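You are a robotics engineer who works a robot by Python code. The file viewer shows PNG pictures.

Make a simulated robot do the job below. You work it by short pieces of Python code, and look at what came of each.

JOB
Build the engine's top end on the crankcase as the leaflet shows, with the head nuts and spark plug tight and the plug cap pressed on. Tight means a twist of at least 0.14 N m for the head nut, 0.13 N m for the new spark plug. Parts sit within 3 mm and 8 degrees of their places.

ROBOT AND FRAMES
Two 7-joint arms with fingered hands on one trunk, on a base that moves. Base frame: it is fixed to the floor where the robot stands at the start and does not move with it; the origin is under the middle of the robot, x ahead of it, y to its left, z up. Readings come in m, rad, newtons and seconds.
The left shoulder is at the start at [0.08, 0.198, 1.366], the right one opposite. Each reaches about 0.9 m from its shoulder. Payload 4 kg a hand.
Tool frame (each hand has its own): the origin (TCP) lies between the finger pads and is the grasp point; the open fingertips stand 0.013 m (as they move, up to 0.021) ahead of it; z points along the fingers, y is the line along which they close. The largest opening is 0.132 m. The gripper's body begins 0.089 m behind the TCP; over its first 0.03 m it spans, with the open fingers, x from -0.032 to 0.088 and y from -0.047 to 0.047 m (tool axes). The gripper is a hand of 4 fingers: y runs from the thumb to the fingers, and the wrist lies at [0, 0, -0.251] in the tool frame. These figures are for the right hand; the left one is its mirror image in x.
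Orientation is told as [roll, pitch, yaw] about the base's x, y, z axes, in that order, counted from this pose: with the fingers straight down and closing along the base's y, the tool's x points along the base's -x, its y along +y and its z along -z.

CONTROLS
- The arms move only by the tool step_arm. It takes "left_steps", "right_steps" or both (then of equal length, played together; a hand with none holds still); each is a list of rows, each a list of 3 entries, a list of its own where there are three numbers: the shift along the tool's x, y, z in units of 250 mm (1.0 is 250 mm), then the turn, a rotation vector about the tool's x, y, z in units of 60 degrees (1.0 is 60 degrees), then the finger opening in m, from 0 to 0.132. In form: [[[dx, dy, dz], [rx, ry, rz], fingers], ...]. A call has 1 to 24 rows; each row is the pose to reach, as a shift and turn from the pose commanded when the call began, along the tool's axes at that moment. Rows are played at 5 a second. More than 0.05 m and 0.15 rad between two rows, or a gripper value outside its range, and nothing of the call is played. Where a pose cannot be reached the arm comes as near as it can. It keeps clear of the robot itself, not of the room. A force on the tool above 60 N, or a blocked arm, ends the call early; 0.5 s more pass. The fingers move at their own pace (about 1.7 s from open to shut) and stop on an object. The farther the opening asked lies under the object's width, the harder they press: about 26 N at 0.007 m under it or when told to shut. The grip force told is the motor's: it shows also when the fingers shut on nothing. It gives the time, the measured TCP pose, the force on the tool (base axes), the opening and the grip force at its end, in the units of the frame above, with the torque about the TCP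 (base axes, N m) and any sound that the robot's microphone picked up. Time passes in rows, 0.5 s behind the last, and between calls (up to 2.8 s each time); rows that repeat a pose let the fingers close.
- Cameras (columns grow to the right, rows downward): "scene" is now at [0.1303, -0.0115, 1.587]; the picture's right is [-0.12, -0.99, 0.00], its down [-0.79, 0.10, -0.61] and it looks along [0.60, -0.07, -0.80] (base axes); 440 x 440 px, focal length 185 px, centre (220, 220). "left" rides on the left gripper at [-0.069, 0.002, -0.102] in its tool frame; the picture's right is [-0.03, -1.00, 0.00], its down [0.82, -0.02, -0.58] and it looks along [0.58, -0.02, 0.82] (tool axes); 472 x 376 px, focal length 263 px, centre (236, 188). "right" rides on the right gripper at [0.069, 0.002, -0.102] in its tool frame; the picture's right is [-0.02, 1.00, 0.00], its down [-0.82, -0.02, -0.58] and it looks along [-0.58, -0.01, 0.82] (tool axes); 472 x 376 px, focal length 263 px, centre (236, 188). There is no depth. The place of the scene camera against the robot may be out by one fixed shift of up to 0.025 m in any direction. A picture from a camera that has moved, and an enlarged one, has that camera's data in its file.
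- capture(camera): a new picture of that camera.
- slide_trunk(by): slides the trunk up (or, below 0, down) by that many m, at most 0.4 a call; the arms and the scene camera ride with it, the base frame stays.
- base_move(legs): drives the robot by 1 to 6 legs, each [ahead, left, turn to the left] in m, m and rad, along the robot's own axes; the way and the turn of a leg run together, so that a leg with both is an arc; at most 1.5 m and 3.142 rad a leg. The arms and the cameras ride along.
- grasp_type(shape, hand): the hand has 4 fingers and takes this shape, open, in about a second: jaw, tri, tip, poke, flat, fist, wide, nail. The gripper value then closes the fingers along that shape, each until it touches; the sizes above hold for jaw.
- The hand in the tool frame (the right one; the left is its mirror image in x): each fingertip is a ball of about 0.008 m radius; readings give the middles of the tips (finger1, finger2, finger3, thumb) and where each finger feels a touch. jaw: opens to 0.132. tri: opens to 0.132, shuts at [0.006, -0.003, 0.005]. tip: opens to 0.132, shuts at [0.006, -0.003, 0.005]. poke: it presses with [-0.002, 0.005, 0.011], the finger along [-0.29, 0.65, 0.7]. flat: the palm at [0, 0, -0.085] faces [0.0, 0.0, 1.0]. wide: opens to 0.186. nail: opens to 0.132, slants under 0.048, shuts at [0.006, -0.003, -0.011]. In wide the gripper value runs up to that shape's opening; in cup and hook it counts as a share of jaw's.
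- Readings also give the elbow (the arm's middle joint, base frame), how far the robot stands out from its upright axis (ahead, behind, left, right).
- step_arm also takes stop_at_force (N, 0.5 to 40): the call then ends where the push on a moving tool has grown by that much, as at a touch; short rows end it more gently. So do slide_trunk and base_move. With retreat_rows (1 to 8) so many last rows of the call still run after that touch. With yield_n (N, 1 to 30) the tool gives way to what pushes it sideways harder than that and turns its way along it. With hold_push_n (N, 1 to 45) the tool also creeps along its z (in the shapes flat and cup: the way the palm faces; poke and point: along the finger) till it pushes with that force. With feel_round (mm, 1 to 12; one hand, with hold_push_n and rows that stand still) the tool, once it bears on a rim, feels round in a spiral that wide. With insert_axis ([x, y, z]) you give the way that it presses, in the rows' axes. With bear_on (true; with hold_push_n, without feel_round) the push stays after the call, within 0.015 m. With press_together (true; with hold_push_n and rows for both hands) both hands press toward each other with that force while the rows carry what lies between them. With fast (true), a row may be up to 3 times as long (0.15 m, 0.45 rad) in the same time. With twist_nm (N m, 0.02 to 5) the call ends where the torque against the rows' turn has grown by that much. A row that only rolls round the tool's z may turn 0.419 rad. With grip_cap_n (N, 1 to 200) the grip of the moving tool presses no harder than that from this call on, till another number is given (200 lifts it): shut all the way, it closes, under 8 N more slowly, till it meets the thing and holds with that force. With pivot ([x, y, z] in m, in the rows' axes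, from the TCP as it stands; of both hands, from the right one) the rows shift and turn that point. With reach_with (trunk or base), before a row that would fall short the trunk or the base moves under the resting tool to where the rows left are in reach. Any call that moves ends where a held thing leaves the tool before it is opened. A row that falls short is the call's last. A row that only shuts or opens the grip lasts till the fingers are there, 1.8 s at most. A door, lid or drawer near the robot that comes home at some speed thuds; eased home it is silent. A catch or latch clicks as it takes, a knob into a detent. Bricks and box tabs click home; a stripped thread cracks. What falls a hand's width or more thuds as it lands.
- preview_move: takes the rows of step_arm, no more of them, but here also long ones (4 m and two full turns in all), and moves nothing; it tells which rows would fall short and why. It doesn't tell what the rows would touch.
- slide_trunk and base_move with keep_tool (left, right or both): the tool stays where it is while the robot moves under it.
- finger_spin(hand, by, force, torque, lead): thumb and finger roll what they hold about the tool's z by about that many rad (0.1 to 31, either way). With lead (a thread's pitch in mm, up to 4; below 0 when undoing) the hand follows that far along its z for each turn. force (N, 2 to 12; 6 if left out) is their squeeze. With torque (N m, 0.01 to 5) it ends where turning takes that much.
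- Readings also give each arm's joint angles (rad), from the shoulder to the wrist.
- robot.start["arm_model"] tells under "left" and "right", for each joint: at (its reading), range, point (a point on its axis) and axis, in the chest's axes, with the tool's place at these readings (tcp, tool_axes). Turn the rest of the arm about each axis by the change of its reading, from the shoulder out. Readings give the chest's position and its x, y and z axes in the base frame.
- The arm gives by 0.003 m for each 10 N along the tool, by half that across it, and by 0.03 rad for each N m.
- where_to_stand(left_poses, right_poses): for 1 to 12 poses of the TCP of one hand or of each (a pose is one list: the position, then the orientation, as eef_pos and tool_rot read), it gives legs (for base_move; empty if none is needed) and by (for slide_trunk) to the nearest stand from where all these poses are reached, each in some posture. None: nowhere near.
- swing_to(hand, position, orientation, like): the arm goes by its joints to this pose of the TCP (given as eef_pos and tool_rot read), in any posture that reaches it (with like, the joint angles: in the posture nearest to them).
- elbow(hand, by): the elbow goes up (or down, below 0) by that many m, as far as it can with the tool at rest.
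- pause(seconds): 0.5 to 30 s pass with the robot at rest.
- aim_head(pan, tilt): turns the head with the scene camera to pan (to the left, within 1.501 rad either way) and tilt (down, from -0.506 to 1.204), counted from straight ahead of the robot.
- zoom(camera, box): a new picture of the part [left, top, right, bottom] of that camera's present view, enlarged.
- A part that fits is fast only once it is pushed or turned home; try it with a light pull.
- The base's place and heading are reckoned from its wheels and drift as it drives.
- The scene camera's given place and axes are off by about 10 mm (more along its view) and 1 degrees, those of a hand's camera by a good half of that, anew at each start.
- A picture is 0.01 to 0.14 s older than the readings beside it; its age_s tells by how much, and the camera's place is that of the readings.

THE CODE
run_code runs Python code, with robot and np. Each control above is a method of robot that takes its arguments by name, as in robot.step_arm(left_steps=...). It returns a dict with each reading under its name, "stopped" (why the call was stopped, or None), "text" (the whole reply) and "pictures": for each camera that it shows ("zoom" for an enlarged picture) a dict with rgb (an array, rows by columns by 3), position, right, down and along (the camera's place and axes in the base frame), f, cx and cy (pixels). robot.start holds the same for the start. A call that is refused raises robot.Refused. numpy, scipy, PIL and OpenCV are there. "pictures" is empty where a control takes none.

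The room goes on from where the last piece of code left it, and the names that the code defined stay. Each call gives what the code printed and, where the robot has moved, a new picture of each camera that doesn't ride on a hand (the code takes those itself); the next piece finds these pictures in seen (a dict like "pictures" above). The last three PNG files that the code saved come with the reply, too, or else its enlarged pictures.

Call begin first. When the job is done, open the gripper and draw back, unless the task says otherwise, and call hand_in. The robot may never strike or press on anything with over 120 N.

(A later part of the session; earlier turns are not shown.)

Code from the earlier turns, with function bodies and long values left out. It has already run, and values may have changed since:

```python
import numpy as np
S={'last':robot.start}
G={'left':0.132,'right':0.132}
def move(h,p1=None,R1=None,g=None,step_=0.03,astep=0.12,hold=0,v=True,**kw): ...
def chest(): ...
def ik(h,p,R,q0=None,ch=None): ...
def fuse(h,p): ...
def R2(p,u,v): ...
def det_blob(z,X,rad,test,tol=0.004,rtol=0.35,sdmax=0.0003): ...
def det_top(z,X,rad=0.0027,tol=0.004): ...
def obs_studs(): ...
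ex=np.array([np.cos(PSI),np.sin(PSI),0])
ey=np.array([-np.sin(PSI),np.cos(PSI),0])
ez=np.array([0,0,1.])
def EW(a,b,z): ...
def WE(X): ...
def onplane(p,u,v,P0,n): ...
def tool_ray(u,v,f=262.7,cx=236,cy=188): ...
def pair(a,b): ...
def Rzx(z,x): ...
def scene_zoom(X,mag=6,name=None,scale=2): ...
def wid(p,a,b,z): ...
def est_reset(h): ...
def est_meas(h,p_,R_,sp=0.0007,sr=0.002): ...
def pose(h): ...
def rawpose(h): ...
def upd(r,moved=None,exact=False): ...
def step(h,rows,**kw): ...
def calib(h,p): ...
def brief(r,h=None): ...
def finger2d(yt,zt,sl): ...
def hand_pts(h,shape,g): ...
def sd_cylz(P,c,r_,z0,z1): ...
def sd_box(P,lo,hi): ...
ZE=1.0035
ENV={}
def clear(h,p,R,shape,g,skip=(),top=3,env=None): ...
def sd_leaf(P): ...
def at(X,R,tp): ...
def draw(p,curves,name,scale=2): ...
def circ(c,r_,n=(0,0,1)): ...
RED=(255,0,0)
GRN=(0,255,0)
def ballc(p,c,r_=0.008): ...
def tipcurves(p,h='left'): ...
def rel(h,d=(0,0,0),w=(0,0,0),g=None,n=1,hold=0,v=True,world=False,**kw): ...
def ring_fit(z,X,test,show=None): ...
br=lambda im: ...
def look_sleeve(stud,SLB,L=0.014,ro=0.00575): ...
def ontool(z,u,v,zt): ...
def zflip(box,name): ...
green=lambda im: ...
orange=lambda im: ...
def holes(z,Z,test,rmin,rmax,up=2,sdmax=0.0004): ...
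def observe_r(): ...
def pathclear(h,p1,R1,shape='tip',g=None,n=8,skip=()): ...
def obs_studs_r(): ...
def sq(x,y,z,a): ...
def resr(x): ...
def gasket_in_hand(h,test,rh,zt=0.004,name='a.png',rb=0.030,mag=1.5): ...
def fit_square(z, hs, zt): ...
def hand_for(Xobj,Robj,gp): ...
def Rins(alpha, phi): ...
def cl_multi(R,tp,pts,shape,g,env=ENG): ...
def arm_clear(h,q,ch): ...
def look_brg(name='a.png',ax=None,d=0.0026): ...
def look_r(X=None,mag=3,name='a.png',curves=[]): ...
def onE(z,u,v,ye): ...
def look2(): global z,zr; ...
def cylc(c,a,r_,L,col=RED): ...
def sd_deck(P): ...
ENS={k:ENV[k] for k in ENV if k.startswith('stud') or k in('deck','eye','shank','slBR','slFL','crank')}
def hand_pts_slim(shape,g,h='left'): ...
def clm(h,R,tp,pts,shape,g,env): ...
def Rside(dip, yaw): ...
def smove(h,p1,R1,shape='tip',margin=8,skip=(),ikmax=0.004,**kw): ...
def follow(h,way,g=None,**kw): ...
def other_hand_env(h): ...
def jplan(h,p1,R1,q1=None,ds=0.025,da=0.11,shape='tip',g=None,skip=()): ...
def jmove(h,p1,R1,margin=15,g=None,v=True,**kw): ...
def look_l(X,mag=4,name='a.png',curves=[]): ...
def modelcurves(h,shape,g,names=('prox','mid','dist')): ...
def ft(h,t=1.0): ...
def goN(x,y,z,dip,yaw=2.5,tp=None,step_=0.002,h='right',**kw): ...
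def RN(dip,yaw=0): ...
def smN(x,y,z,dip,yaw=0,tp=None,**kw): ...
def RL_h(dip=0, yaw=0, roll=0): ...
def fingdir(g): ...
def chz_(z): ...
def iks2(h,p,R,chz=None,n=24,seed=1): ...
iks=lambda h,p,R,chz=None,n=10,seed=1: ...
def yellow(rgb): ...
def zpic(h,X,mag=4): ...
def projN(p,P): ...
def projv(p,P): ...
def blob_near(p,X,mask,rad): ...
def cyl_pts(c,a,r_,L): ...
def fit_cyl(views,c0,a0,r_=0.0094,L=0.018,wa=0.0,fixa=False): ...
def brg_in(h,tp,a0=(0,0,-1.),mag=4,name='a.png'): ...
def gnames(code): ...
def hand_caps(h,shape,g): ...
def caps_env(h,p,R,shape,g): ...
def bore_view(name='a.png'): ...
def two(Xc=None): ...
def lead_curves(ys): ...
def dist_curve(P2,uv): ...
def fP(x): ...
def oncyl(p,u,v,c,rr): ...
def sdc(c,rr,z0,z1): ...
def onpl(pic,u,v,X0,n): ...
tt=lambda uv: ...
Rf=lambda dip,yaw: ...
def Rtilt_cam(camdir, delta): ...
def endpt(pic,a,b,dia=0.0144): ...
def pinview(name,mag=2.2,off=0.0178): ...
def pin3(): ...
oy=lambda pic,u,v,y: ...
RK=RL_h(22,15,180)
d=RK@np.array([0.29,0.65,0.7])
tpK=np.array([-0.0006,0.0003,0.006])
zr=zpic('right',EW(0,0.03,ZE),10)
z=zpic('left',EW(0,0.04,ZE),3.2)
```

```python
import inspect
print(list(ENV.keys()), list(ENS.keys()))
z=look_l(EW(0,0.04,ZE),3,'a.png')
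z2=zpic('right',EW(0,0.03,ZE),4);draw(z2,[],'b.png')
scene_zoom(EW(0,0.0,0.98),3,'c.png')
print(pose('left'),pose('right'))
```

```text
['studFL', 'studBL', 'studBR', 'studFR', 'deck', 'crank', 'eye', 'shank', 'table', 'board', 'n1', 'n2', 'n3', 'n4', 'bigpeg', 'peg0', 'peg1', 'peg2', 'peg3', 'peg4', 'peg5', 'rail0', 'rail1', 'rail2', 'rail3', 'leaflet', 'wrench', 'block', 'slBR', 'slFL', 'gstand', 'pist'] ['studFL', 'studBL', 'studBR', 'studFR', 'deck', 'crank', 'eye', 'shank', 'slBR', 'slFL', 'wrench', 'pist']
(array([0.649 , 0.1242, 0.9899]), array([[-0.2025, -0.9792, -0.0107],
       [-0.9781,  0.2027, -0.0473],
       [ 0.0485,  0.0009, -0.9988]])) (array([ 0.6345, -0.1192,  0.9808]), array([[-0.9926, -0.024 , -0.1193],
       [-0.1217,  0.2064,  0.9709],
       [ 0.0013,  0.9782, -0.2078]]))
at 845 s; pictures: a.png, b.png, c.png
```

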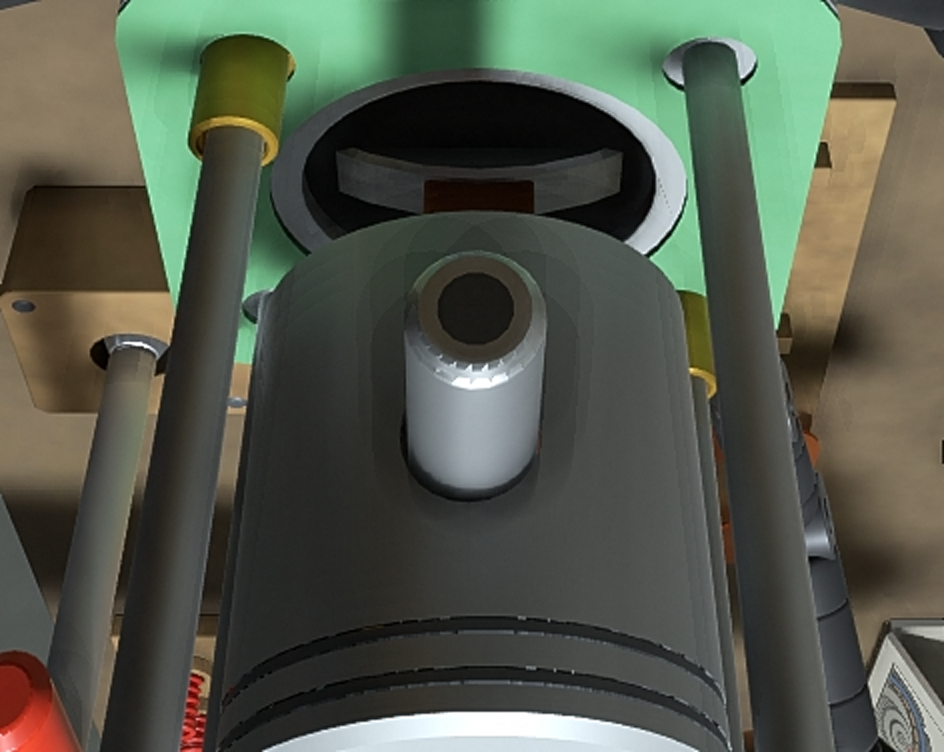

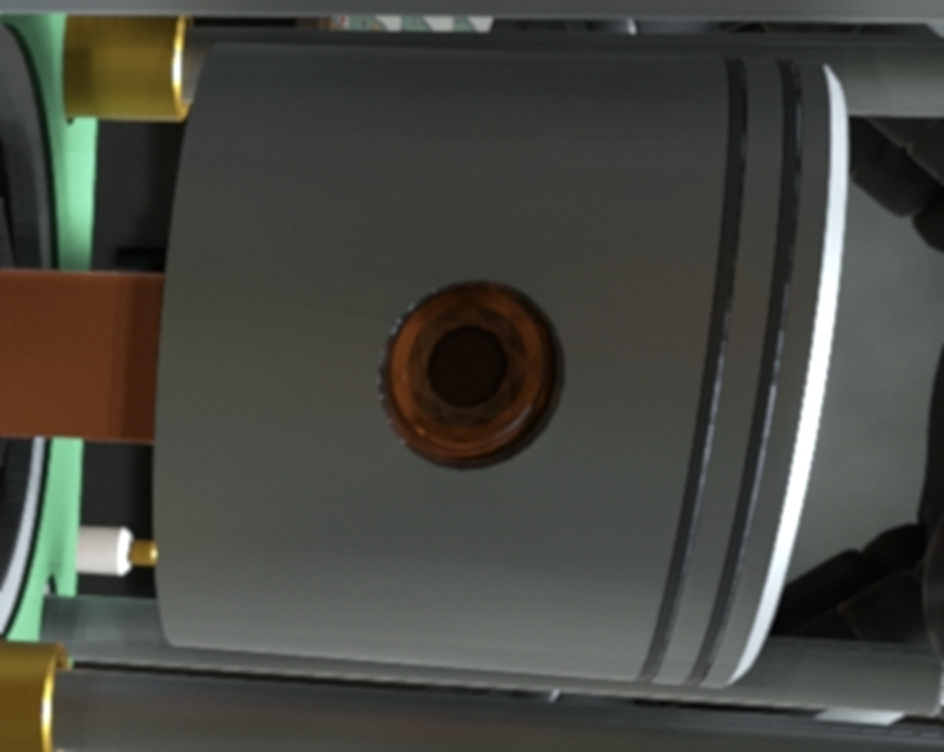

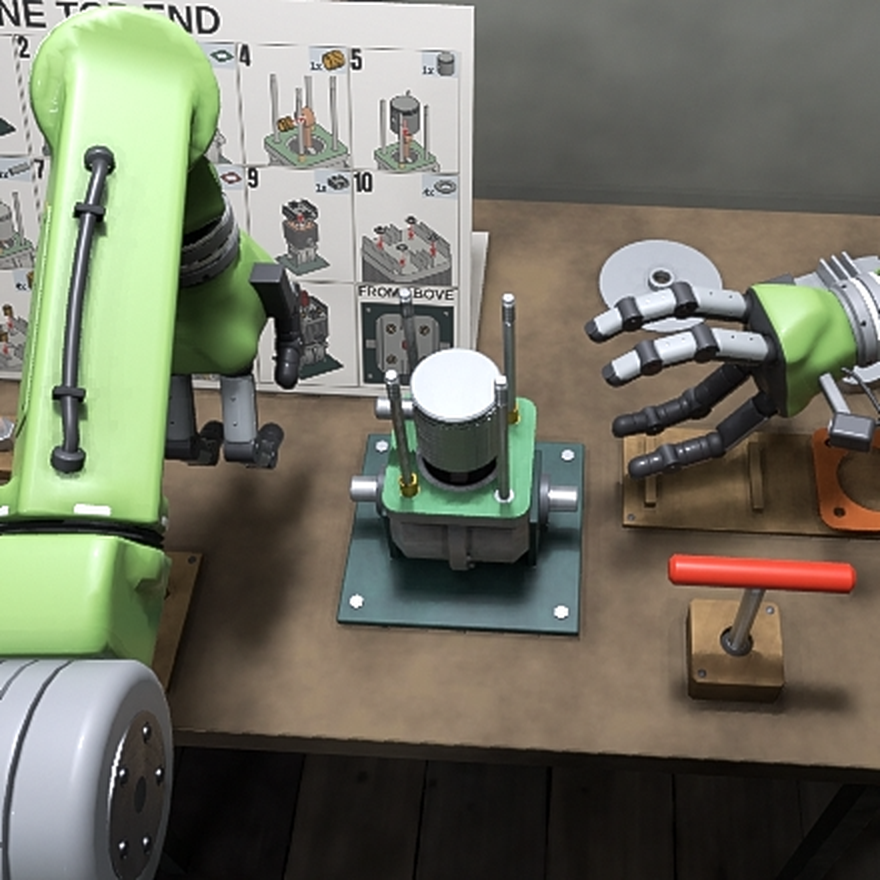

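```python
tpK=np.array([-0.0006,0.0003,0.006])
res=[]
envk={k:v for k,v in ENV.items() if k not in ('pist','eye','shank')}
for dip in (10,15,22,30,38):
  for yaw in (0,10,20,30,40):
    for roll in (150,165,180,195,210):
        R=RL_h(dip,yaw,roll)
        p=at(EW(-0.0005,0.033,1.003),R,tpK)
        c=clear('left',p,R,'poke',0.0,env=envk,top=2)
        P,Rr,N=hand_pts('left','poke',0.0);W=P@R.T+p
        dd=ENV['pist'](W)-Rr; m=np.array([n!='tdist' for n in N])
        fd=R@np.array([0.29,0.65,0.7]);fe=np.array([fd@ex,fd@ey,fd[2]])
        res.append((min(c[0][0],dd[m].min()*1000),dip,yaw,roll,c[0],round(dd[m].min()*1000,1),np.round(fe,2)))
res.sort(key=lambda t:-t[0])
for t in res[:25]:print(t)
```

```text
(14.6, 10, 0, 150, (14.6, 'studFL', 'mid'), np.float64(15.1), array([-0.42, -0.79,  0.45]))
(13.5, 10, 0, 180, (13.5, 'studBL', 'mid'), np.float64(15.1), array([-0.65, -0.74,  0.16]))
(12.9, 10, 0, 165, (12.9, 'studFL', 'mid'), np.float64(15.1), array([-0.55, -0.77,  0.32]))
(12.9, 10, 0, 195, (12.9, 'studBL', 'mid'), np.float64(14.8), array([-0.7 , -0.71, -0.01]))
(12.5, 10, 0, 210, (12.5, 'studBL', 'tmid'), np.float64(14.3), array([-0.71, -0.68, -0.19]))
(11.9, 10, 10, 210, (11.9, 'studFL', 'mid'), np.float64(15.7), array([-0.58, -0.79, -0.19]))
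(11.9, 15, 0, 210, (11.9, 'studBL', 'mid'), np.float64(14.0), array([-0.71, -0.66, -0.25]))
(11.8, 15, 0, 150, (11.8, 'studFL', 'mid'), np.float64(15.8), array([-0.42, -0.83,  0.38]))
(11.4, 15, 0, 180, (11.4, 'studBL', 'mid'), np.float64(15.3), array([-0.65, -0.75,  0.1 ]))
(11.3, 15, 10, 210, (11.3, 'studFL', 'mid'), np.float64(15.4), array([-0.58, -0.77, -0.25]))
(10.2, 15, 0, 165, (10.2, 'studFL', 'mid'), np.float64(15.6), array([-0.55, -0.79,  0.25]))
(10.2, 15, 0, 195, (10.2, 'studBL', 'mid'), np.float64(14.8), array([-0.7 , -0.71, -0.07]))
(10.1, 22, 10, 210, (10.1, 'studFL', 'mid'), np.float64(14.8), array([-0.59, -0.73, -0.33]))
(10.0, 10, 10, 195, (10.0, 'studFL', 'mid'), np.float64(16.2), array([-0.57, -0.82, -0.01]))
(9.9, 10, 10, 150, (9.9, 'studFL', 'mid'), np.float64(15.7), array([-0.27, -0.85,  0.45]))
(8.7, 15, 10, 195, (8.7, 'studFL', 'mid'), np.float64(16.1), array([-0.57, -0.82, -0.07]))
(8.2, 10, 10, 180, (8.2, 'studFL', 'mid'), np.float64(16.2), array([-0.51, -0.84,  0.16]))
(8.1, 22, 0, 180, (8.1, 'studBL', 'mid'), np.float64(15.5), array([-0.65, -0.76,  0.01]))
(8.0, 22, 0, 210, (8.0, 'studBL', 'mid'), np.float64(13.3), array([-0.71, -0.62, -0.33]))
(7.8, 22, 0, 150, (7.8, 'studFL', 'mid'), np.float64(15.7), array([-0.42, -0.86,  0.27]))
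(7.7, 10, 10, 165, (7.7, 'studFL', 'mid'), np.float64(16.0), array([-0.41, -0.85,  0.32]))
(7.3, 15, 10, 150, (7.3, 'studFL', 'mid'), np.float64(16.4), array([-0.27, -0.89,  0.38]))
(7.3, 30, 10, 210, (7.3, 'studBL', 'mid'), np.float64(13.7), array([-0.6 , -0.68, -0.41]))
(7.1, 10, 20, 210, (7.1, 'studFL', 'mid'), np.float64(16.7), array([-0.43, -0.88, -0.19]))
(6.5, 15, 20, 210, (6.5, 'studFL', 'mid'), np.float64(16.4), array([-0.44, -0.86, -0.25]))
at 845 s; pictures: none, as the robot has not moved
```

```python
print(S['last']['left_joint angles'], chest()[0])
for dip,yaw,roll in [(22,0,180),(15,0,180),(10,0,180),(22,5,180),(22,10,210),(22,0,210),(15,0,150),(22,0,150),(30,5,200)]:
    R=RL_h(dip,yaw,roll)
    out=[]
    for y in (0.10,0.033):
        p=at(EW(-0.0005,y,1.003),R,tpK)
        q,e=ik('left',p,R)
        out.append((np.round(q,2),round(e,4),round(arm_clear('left',q)[0],1) if not np.isscalar(arm_clear('left',q)) else arm_clear('left',q),clear('left',p,R,'poke',0,env=envk,top=1)[0]))
    print(dip,yaw,roll);print('  ',out[0]);print('  ',out[1])
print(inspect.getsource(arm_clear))
```

```text
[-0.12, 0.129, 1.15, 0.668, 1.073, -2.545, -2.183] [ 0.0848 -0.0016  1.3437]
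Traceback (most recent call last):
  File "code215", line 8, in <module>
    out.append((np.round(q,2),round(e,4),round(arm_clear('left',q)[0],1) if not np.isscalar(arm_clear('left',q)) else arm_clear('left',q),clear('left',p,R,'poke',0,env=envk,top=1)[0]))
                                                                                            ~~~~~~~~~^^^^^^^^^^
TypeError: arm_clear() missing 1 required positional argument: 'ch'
at 845 s; pictures: none, as the robot has not moved
```

```python
for dip,yaw,roll in [(22,0,180),(15,0,180),(10,0,180),(22,5,180),(22,10,210),(22,0,210),(15,0,150),(22,0,150),(30,5,200)]:
    R=RL_h(dip,yaw,roll)
    out=[]
    for y in (0.10,0.033):
        p=at(EW(-0.0005,y,1.003),R,tpK)
        q,e=ik('left',p,R)
        out.append((np.round(q,2),round(e,4),arm_clear('left',q,chest()),clear('left',p,R,'poke',0,env=envk,top=1)[0]))
    print(dip,yaw,roll);print('  ',out[0]);print('  ',out[1])
print([ (j['range']) for j in robot.start['arm_model']['left']['joints']] if 'joints' in robot.start['arm_model']['left'] else robot.start['arm_model']['left'])
```

```text
22 0 180
   (array([ 0.25,  0.44,  0.83,  0.16,  2.07, -2.47, -2.49]), np.float64(0.0), (124, 'block', 3), (63.7, 'deck', 'tdist'))
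   (array([ 0.13,  0.26,  0.94,  0.31,  2.01, -2.33, -2.46]), np.float64(0.0), (132, 'leaflet', 3), (8.1, 'studBL', 'mid'))
15 0 180
   (array([ 0.26,  0.54,  0.69,  0.09,  2.16, -2.49, -2.54]), np.float64(0.0001), (94, 'block', 3), (63.6, 'deck', 'tdist'))
   (array([ 0.15,  0.33,  0.85,  0.24,  2.12, -2.34, -2.52]), np.float64(0.0), (111, 'block', 3), (11.4, 'studBL', 'mid'))
10 0 180
   (array([ 0.27,  0.64,  0.56,  0.05,  2.24, -2.52, -2.57]), np.float64(0.0002), (73, 'block', 3), (63.5, 'deck', 'tdist'))
   (array([ 0.16,  0.39,  0.76,  0.19,  2.2 , -2.36, -2.56]), np.float64(0.0), (89, 'block', 3), (13.5, 'studBL', 'mid'))
22 5 180
   (array([ 0.26,  0.3 ,  0.93,  0.26,  2.04, -2.39, -2.46]), np.float64(0.0), (129, 'block', 3), (63.5, 'deck', 'tdist'))
   (array([ 0.14,  0.14,  1.  ,  0.41,  1.98, -2.24, -2.44]), np.float64(0.0001), (147, 'block', 3), (5.5, 'studFL', 'mid'))
22 10 210
   (array([ 0.28,  0.19,  0.89,  0.52,  2.05, -2.34, -2.89]), np.float64(0.0), (137, 'block', 3), (63.0, 'deck', 'tdist'))
   (array([ 0.15,  0.05,  0.92,  0.68,  1.96, -2.18, -2.89]), np.float64(0.0001), (155, 'block', 3), (10.1, 'studFL', 'mid'))
22 0 210
   (array([ 0.25,  0.43,  0.76,  0.3 ,  2.12, -2.52, -2.93]), np.float64(0.0), (124, 'block', 3), (63.3, 'deck', 'tdist'))
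   (array([ 0.13,  0.27,  0.84,  0.45,  2.05, -2.37, -2.91]), np.float64(0.0), (132, 'leaflet', 3), (8.0, 'studBL', 'mid'))
15 0 150
   (array([ 0.26,  0.56,  0.71,  0.04,  2.14, -2.47, -2.05]), np.float64(0.0001), (94, 'block', 3), (64.0, 'studFL', 'tdist'))
   (array([ 0.15,  0.36,  0.93,  0.05,  2.07, -2.3 , -2.1 ]), np.float64(0.0), (110, 'block', 3), (11.8, 'studFL', 'mid'))
22 0 150
   (array([ 0.25,  0.47,  0.88,  0.04,  2.02, -2.42, -2.04]), np.float64(0.0), (124, 'block', 3), (63.8, 'studFL', 'tdist'))
   (array([ 0.13,  0.28,  1.04,  0.11,  1.96, -2.28, -2.04]), np.float64(0.0001), (132, 'leaflet', 3), (7.8, 'studFL', 'mid'))
30 5 200
   (array([ 0.23,  0.24,  0.95,  0.43,  1.96, -2.42, -2.69]), np.float64(0.0001), (160, 'leaflet', 3), (63.5, 'deck', 'tdist'))
   (array([ 0.11,  0.11,  1.  ,  0.58,  1.88, -2.28, -2.67]), np.float64(0.0), (157, 'studFL', 3), (3.9, 'studBL', 'mid'))
{'at': [0.29897, -0.41452, 1.43047, 0.95243, 1.04912, -2.58326, 2.32024], 'range': [[-1.8675, 1.8675], [-1.15192, 2.16421], [-0.45379, 1.65806], [0.03491, 2.56563], [-2.86234, 2.86234], [-2.86234, 2.86234], [-3.00197, 3.00197]], 'point': [[0.0779, 0.1969, 0.1004], [0.0781, 0.197, 0.0003], [0.0137, 0.1771, -0.1535], [0.1683, 0.2248, -0.2111], [0.2676, 0.2554, -0.2063], [0.4503, 0.3117, -0.1257], [0.4505, 0.3118, -0.1957]], 'axis': [[-0.0014, -0.0004, 1.0], [0.2945, -0.9557, 0.0], [0.2945, -0.9557, 0.0], [0.2945, -0.9557, 0.0], [-0.8805, -0.2713, -0.3886], [-0.5922, -0.634, 0.4974], [-0.0026, -0.002, 1.0]], 'slides': [False, False, False, False, False, False, False], 'tcp': [0.451, 0.3122, -0.3771], 'tool_axes': [[-1.0, 0.0014, -0.0026], [0.0014, 1.0, 0.002], [0.0026, 0.002, -1.0]]}
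at 845 s; pictures: none, as the robot has not moved
```

```python
p,R=pose('left')
print(WE(p), clear('left',p,R,'tip',0.132))
r=robot.grasp_type(shape='poke',hand='left');upd(r);print(r['left_gripper_width'],r['left_fingertips'])
G['left']=float(np.clip(r['left_gripper_width'],0,0.132))
print(r['text'])
```

```text
[0.0004 0.1323 0.9899] [(53.0, 'studFL', 'box'), (53.1, 'studBL', 'box'), (68.0, 'deck', 'dist')]
0.0 [[-0.0181, 0.0094, -0.0316], [0.0183, 0.0101, -0.0309], [0.0183, -0.0104, -0.0305], [-0.0004, 0.0011, 0.006]]
time: 846.5
left_eef_pos: [0.6487, 0.124, 0.9888]
left_tool_rot: [0.001, 0.051, 1.368]
left_force: [0.5, -0.5, -0.4]
left_wrist_torque: [0.0, -0.03, -0.02]
left_gripper_width: 0.0
left_grip_force: 0.0
left_shape: poke
left_fingertips: [[-0.0181, 0.0094, -0.0316], [0.0183, 0.0101, -0.0309], [0.0183, -0.0104, -0.0305], [-0.0004, 0.0011, 0.006]]
left_joint angles: [-0.122, 0.129, 1.152, 0.668, 1.073, -2.545, -2.183]
left_elbow: [0.3532, 0.1757, 1.1655]
right_eef_pos: [0.6339, -0.1184, 0.981]
right_tool_rot: [1.362, 0.001, 0.122]
right_force: [-0.8, -0.3, 0.7]
right_wrist_torque: [-0.02, 0.01, -0.03]
right_gripper_width: 0.0995
right_grip_force: 0.0
right_shape: tip
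right_fingertips: [[0.018, 0.0582, 0.0046], [-0.0182, 0.0575, 0.0062], [-0.0174, -0.0569, 0.0063], [0.0181, -0.0576, 0.0059]]
right_joint angles: [0.316, 0.592, 0.079, 0.82, 2.382, -2.616, -0.677]
right_elbow: [0.374, -0.2686, 1.0962]
trunk travel left (down, up): [-0.753, 0.087]
robot x, y, heading: [0.0775, 0.0007, -0.0]
stands out: [0.647, 0.275, 0.275, 0.42]
chest position: [0.0847, -0.0018, 1.3437]
chest axes: [[1.0, -0.0021, -0.003], [0.0021, 1.0, 0.0006], [0.003, -0.0006, 1.0]]
head pan, tilt: [-0.124, 0.92]
stops so far: 1
at 846 s; pictures: scene
```

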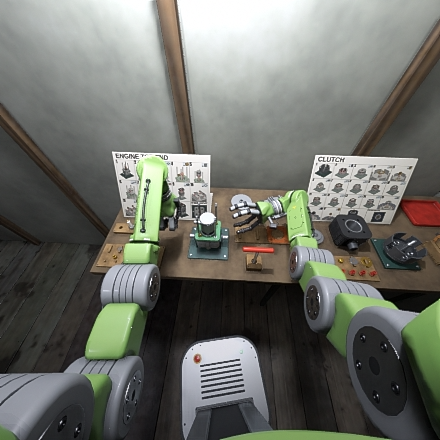

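```python
tpK=np.array([-0.0005,0.0007,0.006])
RK=RL_h(20,0,180)
ENV['pin']=lambda P: (lambda Q: np.maximum(np.hypot(Q[:,0],Q[:,2]-1.003)-0.0072,np.abs(Q[:,1]-0.027)-0.026))(np.array([WE(x) for x in P]))
p1=at(EW(-0.0005,0.10,1.003),RK,tpK)
print(pathclear('left',p1,RK,'poke',0.0,12))
r=smove('left',p1,RK,'poke',margin=15,g=0.0,step_=0.02,astep=0.09)
p1=at(EW(-0.0005,0.07,1.003),RK,tpK)
r=smove('left',p1,RK,'poke',margin=5,g=0.0,step_=0.01,hold=2)
r=ft('left')
p,R=pose('left');tb=p+R@np.array(r['left_fingertips'][3]);print('thumb',WE(tb))
look_l(EW(0,0.055,ZE),3,'a.png',[(circ(EW(-0.0005,0.052,1.003),0.0072,ey),RED)] if False else [(EW(-0.0005,0.052,1.003)[None],RED),(tb[None],GRN)])
scene_zoom(EW(0,0.05,1.0),6,'b.png')
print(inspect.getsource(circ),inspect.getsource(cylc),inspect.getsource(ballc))
```

```text
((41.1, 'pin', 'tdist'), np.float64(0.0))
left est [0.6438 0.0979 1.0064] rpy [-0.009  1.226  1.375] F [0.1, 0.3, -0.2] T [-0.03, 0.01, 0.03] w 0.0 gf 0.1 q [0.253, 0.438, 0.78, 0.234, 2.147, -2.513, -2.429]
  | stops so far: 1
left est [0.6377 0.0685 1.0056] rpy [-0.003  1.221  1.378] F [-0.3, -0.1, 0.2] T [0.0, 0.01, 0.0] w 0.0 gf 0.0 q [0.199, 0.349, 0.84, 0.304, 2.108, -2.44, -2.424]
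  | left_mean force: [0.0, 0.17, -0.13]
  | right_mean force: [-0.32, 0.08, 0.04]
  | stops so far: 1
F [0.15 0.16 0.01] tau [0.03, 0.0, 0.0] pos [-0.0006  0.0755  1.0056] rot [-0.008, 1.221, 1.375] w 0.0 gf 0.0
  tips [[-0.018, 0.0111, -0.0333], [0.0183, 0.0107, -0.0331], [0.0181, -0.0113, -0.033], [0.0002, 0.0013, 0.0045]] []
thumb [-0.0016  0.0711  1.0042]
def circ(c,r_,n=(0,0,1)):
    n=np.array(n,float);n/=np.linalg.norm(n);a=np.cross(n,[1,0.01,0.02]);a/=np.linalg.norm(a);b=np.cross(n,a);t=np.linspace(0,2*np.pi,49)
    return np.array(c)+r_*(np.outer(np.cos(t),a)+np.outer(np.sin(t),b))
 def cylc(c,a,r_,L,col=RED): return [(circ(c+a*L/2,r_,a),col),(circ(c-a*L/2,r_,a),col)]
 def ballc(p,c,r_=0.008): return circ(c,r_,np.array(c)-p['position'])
at 852 s; pictures: scene, a.png, b.png
```

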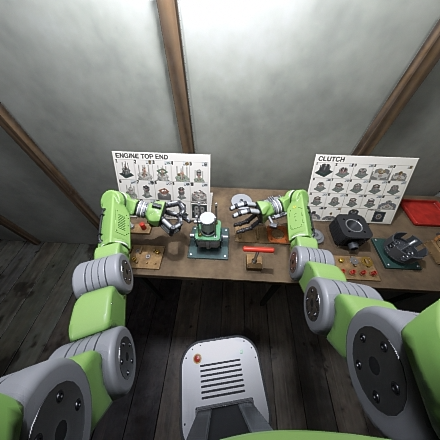

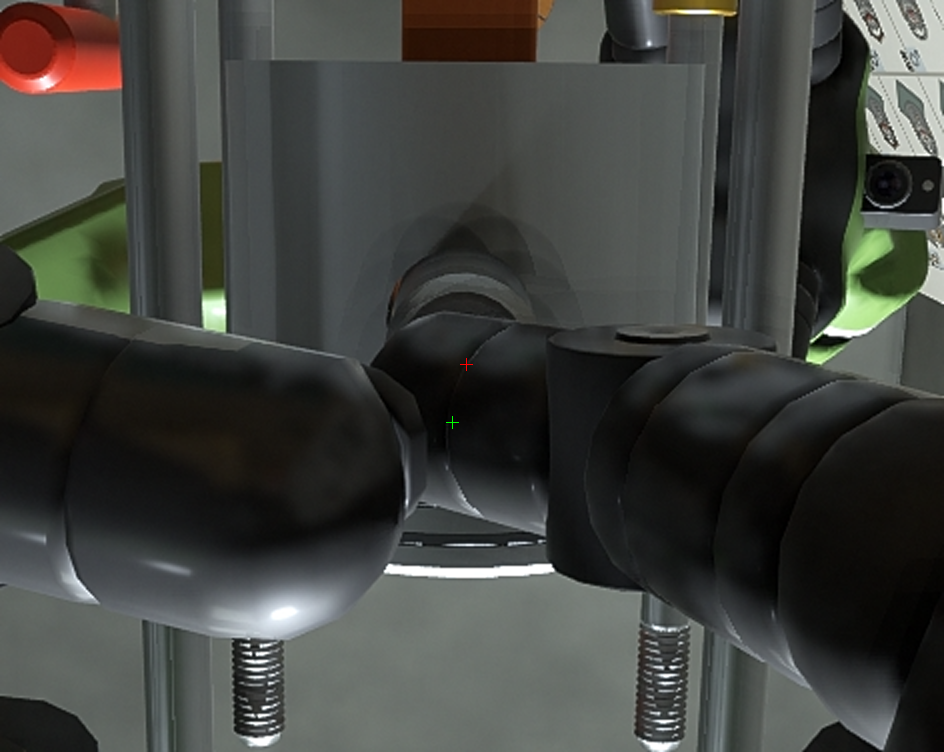

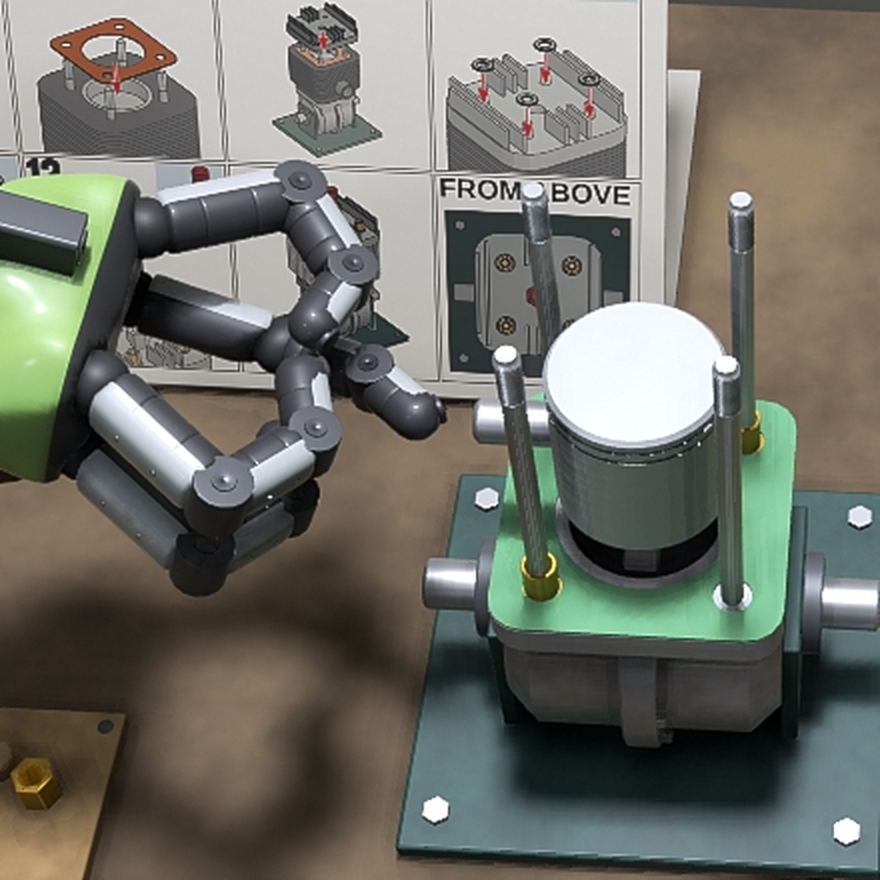

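```python
def thumb():
    p,R=pose('left');return p+R@np.array(S['last']['left_fingertips'][3])
z0=zpic('right',EW(0,0.0,ZE),10);draw(z0,[],'a.png')
p,R=pose('left')
r=move('left',p+(EW(-0.0005,0.066,1.003)-thumb()),RK,g=0.0,hold=2);print(WE(thumb()))
p,R=pose('left')
r=move('left',p-ey*0.016,RK,g=0.0,step_=0.002,hold=2,stop_at_force=4);print(WE(thumb()))
ft('left')
z1=zpic('right',EW(0,0.0,ZE),10);draw(z1,[],'b.png')
scene_zoom(EW(0,0.03,1.0),8,'c.png')
```

```text
left est [0.6374 0.063  1.0042] rpy [0.005 1.222 1.386] F [-0.5, -1.1, 0.8] T [0.0, -0.02, -0.01] w 0.0 gf 0.1 q [0.188, 0.342, 0.84, 0.309, 2.101, -2.428, -2.421]
  | left_mean force: [0.09, -0.3, 0.18]
  | right_mean force: [-0.26, 0.07, -0.57]
  | stops so far: 1
[-0.0007  0.0657  1.0029]
left est [0.6345 0.0475 1.0041] rpy [0.005 1.222 1.385] F [0.3, 0.8, 1.1] T [-0.03, 0.0, -0.01] w 0.0 gf 0.0 q [0.161, 0.311, 0.855, 0.339, 2.084, -2.391, -2.423]
  | left_mean force: [-0.02, 0.51, 0.17]
  | right_mean force: [0.11, 0.13, 0.06]
  | stops so far: 1
[-0.0007  0.0499  1.0027]
F [-0.16  0.25 -0.02] tau [0.02, 0.01, -0.02] pos [0.0006 0.055  1.0036] rot [0.022, 1.221, 1.403] w 0.0 gf 0.1
  tips [[-0.018, 0.0111, -0.0333], [0.0183, 0.0107, -0.0331], [0.0181, -0.0113, -0.033], [0.0002, 0.0013, 0.0045]] []
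at 856 s; pictures: scene, a.png, b.png, c.png
```

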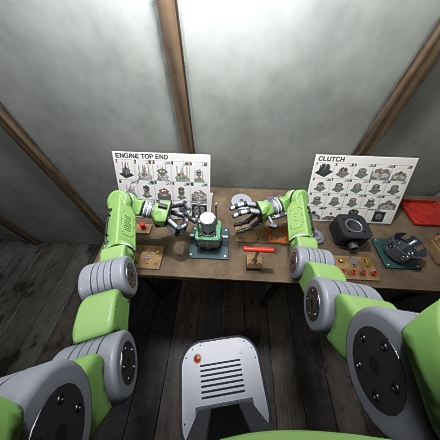

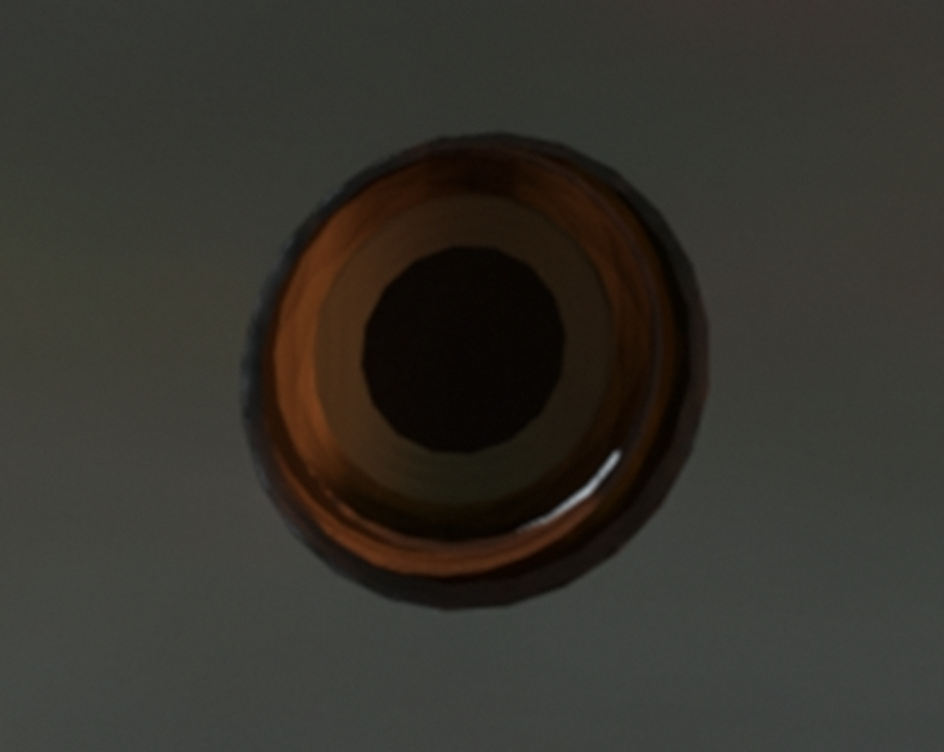

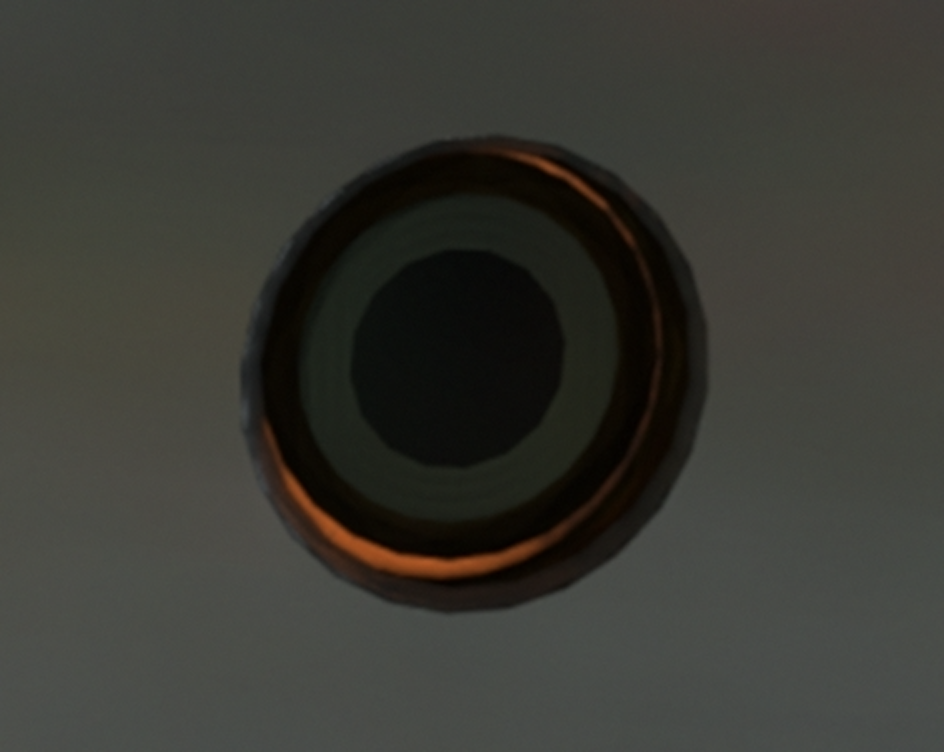

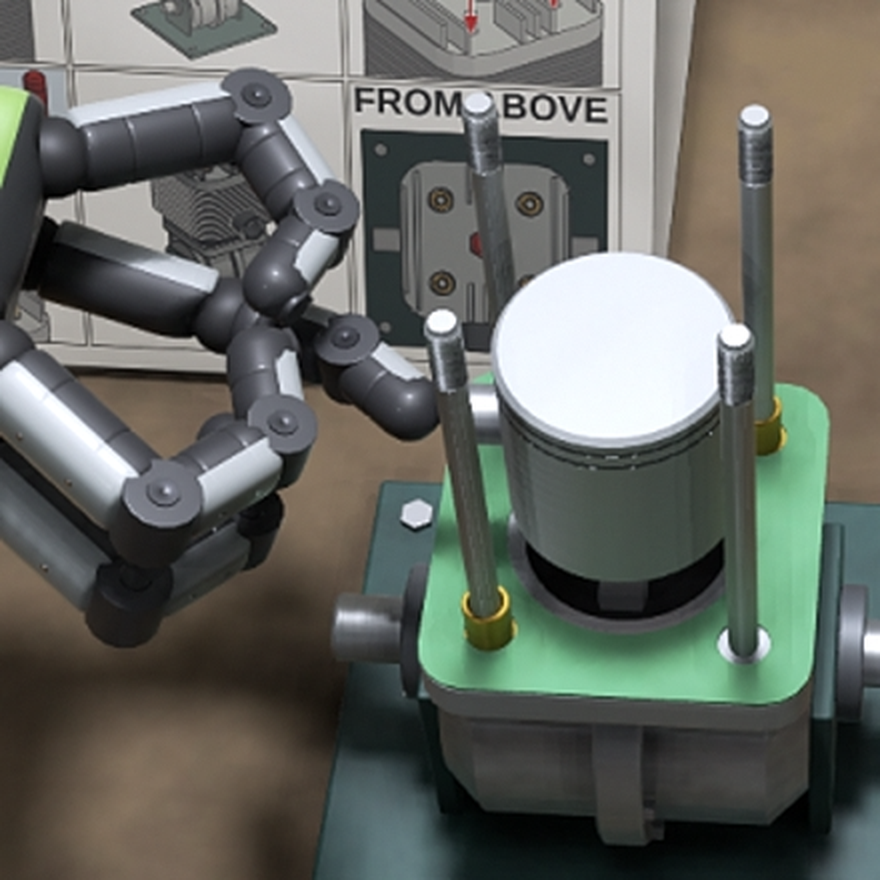

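```python
p,R=pose('left')
r=move('left',p+(EW(-0.0003,0.037,1.0031)-thumb()),RK,g=0.0,step_=0.0015,hold=2,stop_at_force=4);print(WE(thumb()))
ft('left')
z1=zpic('right',EW(0,0.0,ZE),10);draw(z1,[],'b.png')
scene_zoom(EW(0,0.03,1.0),8,'c.png')
look_l(EW(0,0.03,ZE),3,'a.png')
```

```text
left est [0.6325 0.0348 1.0043] rpy [-0.001  1.222  1.38 ] F [0.1, 0.2, 0.0] T [0.01, 0.04, -0.01] w 0.0 gf 0.1 q [0.138, 0.286, 0.864, 0.368, 2.066, -2.354, -2.431]
  | left_mean force: [0.04, -0.08, -0.03]
  | right_mean force: [0.32, -0.15, -0.42]
  | stops so far: 1
[-0.0002  0.0371  1.0029]
F [ 0.13  0.18 -0.06] tau [0.03, 0.01, 0.02] pos [0.0015 0.0417 1.0037] rot [-0.003, 1.223, 1.381] w 0.0 gf 0.0
  tips [[-0.018, 0.0111, -0.0333], [0.0183, 0.0107, -0.0331], [0.0181, -0.0113, -0.033], [0.0002, 0.0013, 0.0045]] []
at 860 s; pictures: scene, b.png, c.png, a.png
```

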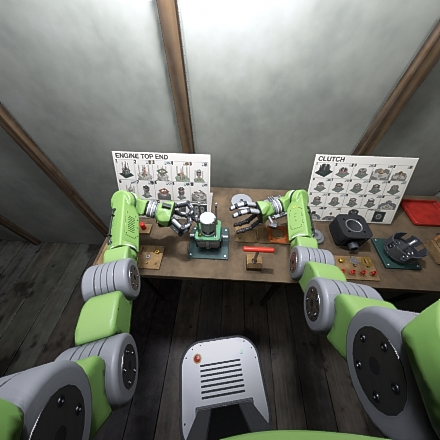

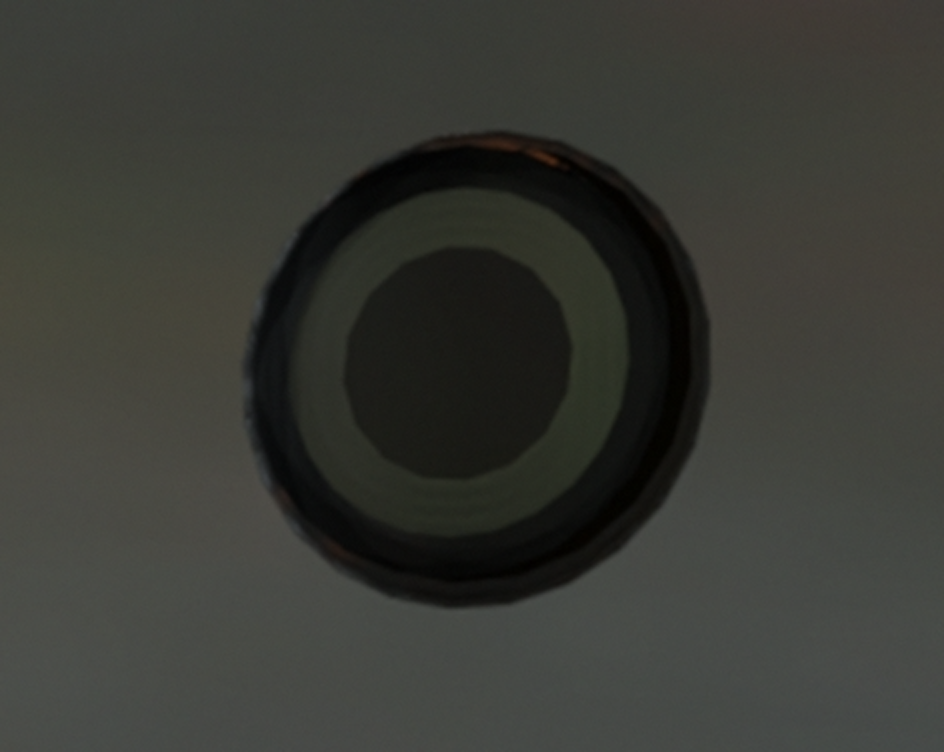

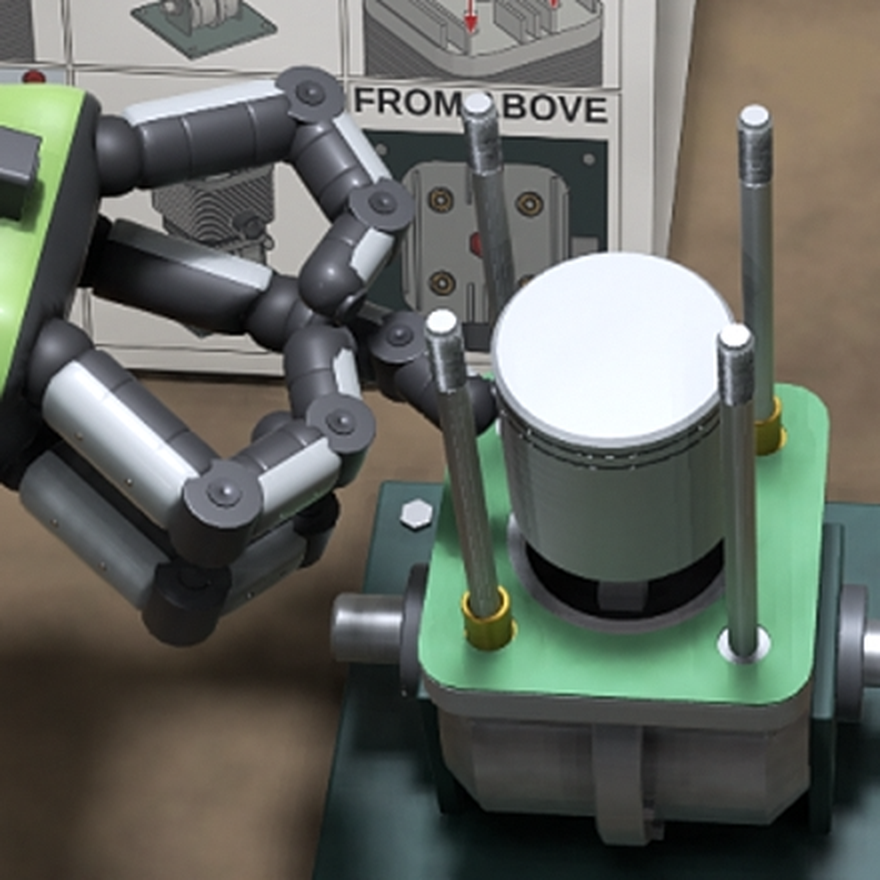

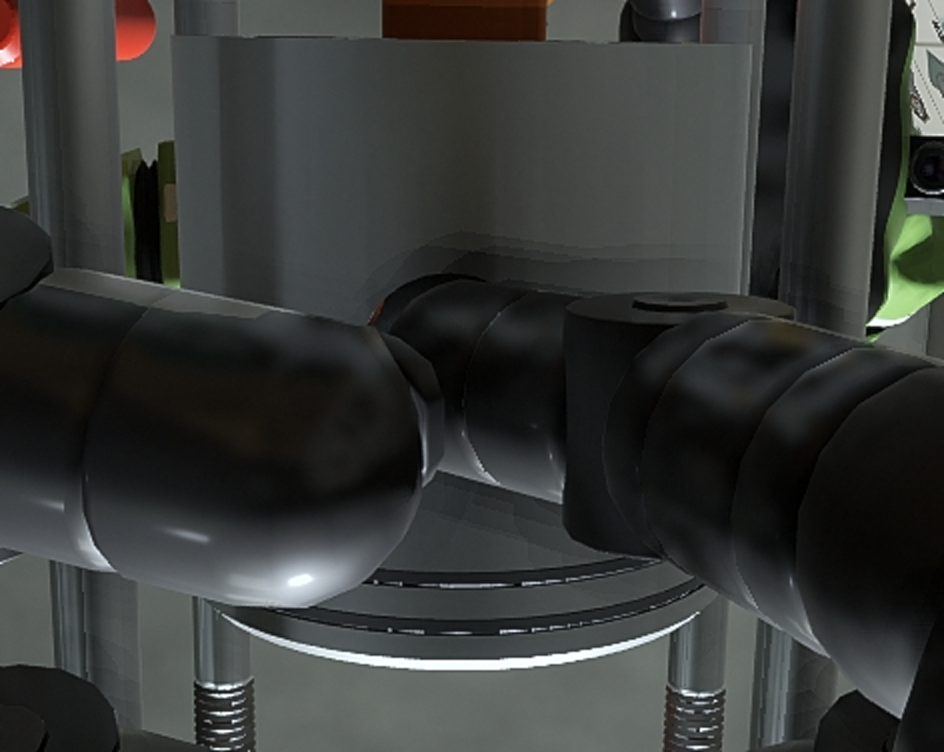

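```python
p,R=pose('left')
r=move('left',p+(EW(-0.0003,0.034,1.0031)-thumb()),RK,g=0.0,step_=0.001,hold=2,stop_at_force=4);print(WE(thumb()))
ft('left')
p,R=pose('left')
r=move('left',p+ey*0.045,RK,g=0.0,step_=0.006,hold=1)
z1=zpic('right',EW(0,0.0,ZE),10);draw(z1,[],'b.png')
p,R=pose('left')
r=smove('left',p+ez*0.05-ey*0.0,RK,'poke',margin=8,g=0.0,skip=('pin',),step_=0.02,hold=1)
zl=look_l(EW(0,0.027,ZE),8,'a.png')
print(WE(zl['position']))
```

```text
left est [0.6319 0.0316 1.0046] rpy [-0.001  1.222  1.381] F [0.0, 0.0, -0.4] T [-0.02, -0.01, -0.05] w 0.0 gf 0.1 q [0.131, 0.272, 0.876, 0.377, 2.065, -2.349, -2.429]
  | left_mean force: [-0.09, -0.24, -0.46]
  | right_mean force: [-0.03, 0.37, 0.47]
  | stops so far: 1
[-0.0002  0.0338  1.0033]
F [-0.09  0.1  -0.29] tau [0.03, 0.01, -0.02] pos [0.0014 0.0375 1.0052] rot [-0.003, 1.223, 1.381] w 0.0 gf 0.1
  tips [[-0.018, 0.0111, -0.0333], [0.0183, 0.0107, -0.0331], [0.0181, -0.0113, -0.033], [0.0002, 0.0013, 0.0045]] []
left est [0.6402 0.0757 1.0046] rpy [0.    1.222 1.38 ] F [-1.2, -0.3, 0.3] T [0.0, 0.03, 0.01] w 0.0 gf 0.0 q [0.209, 0.391, 0.801, 0.284, 2.122, -2.468, -2.423]
  | stops so far: 1
left est [0.6404 0.0754 1.0546] rpy [0.    1.222 1.38 ] F [0.3, -0.2, 0.1] T [-0.04, 0.04, 0.01] w 0.0 gf 0.0 q [0.209, 0.339, 0.99, 0.251, 2.217, -2.546, -2.26]
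  | stops so far: 1
[0.0013 0.2027 1.0257]
at 865 s; pictures: scene, b.png, a.png
```

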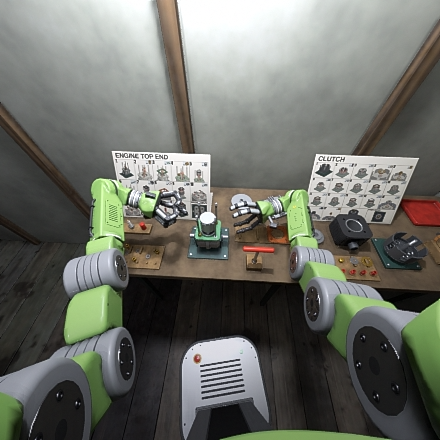

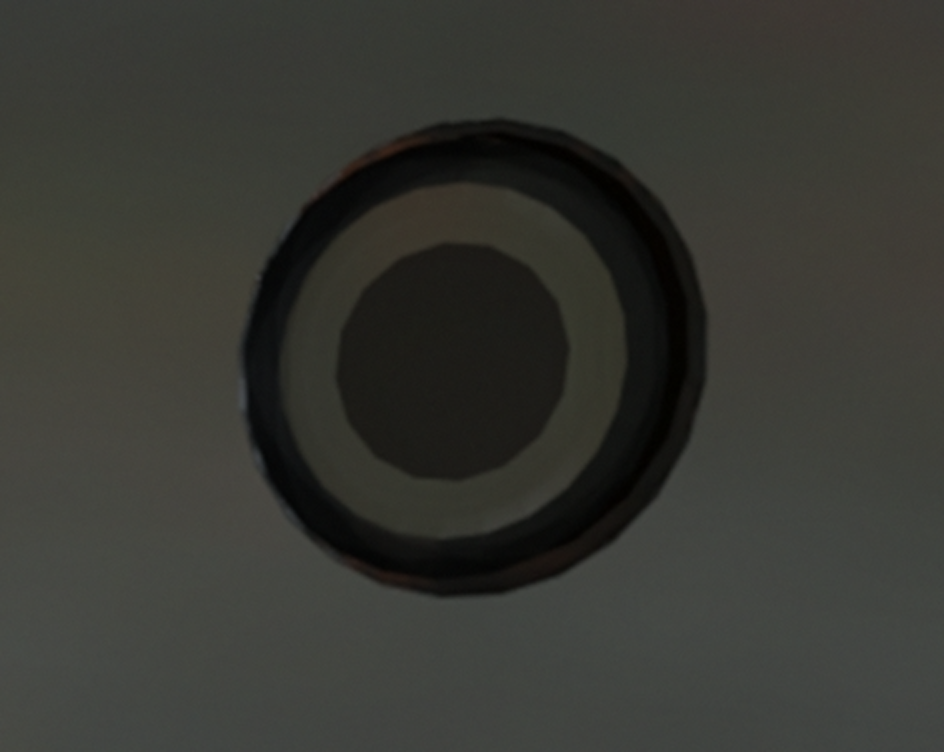

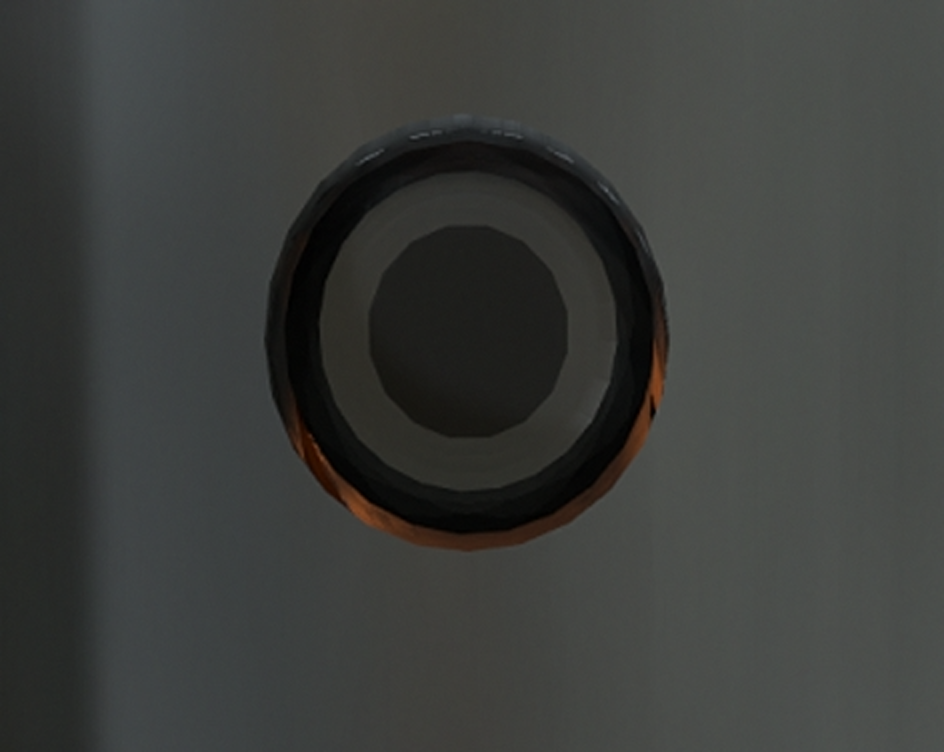

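```python
del ENV['pin']
p,R=pose('left')
r=smove('left',p+ez*0.07-ey*0.05,RL_h(35,0,180),'poke',margin=8,g=0.0,step_=0.02,hold=1)
zl2=look_l(EW(0,0.027,ZE),8,'a.png')
print(WE(zl2['position']))
p,R=pose('right')
r=smove('right',p+ez*0.12+ey*0.03,R,'tip',margin=8,step_=0.02,hold=1)
zr2=zpic('right',EW(0,-0.027,ZE),8);draw(zr2,[],'b.png');print(WE(zr2['position']))
```

```text
left est [0.631  0.0268 1.1246] rpy [-0.     0.961  1.382] F [-0.2, -0.1, -0.3] T [0.02, 0.01, 0.01] w 0.0 gf 0.0 q [0.068, 0.216, 1.323, 0.354, 2.058, -2.555, -1.984]
  | stops so far: 1
[0.0005 0.1569 1.1271]
right est [ 0.6401 -0.0894  1.1011] rpy [1.361 0.001 0.121] F [-0.1, 0.6, -0.1] T [-0.01, 0.0, -0.02] w 0.0995 gf 0.0 q [0.262, 0.454, 0.379, 1.028, 2.573, -2.651, -0.239]
  | stops so far: 1
[ 0.0004 -0.191   1.1239]
at 869 s; pictures: scene, a.png, b.png
```

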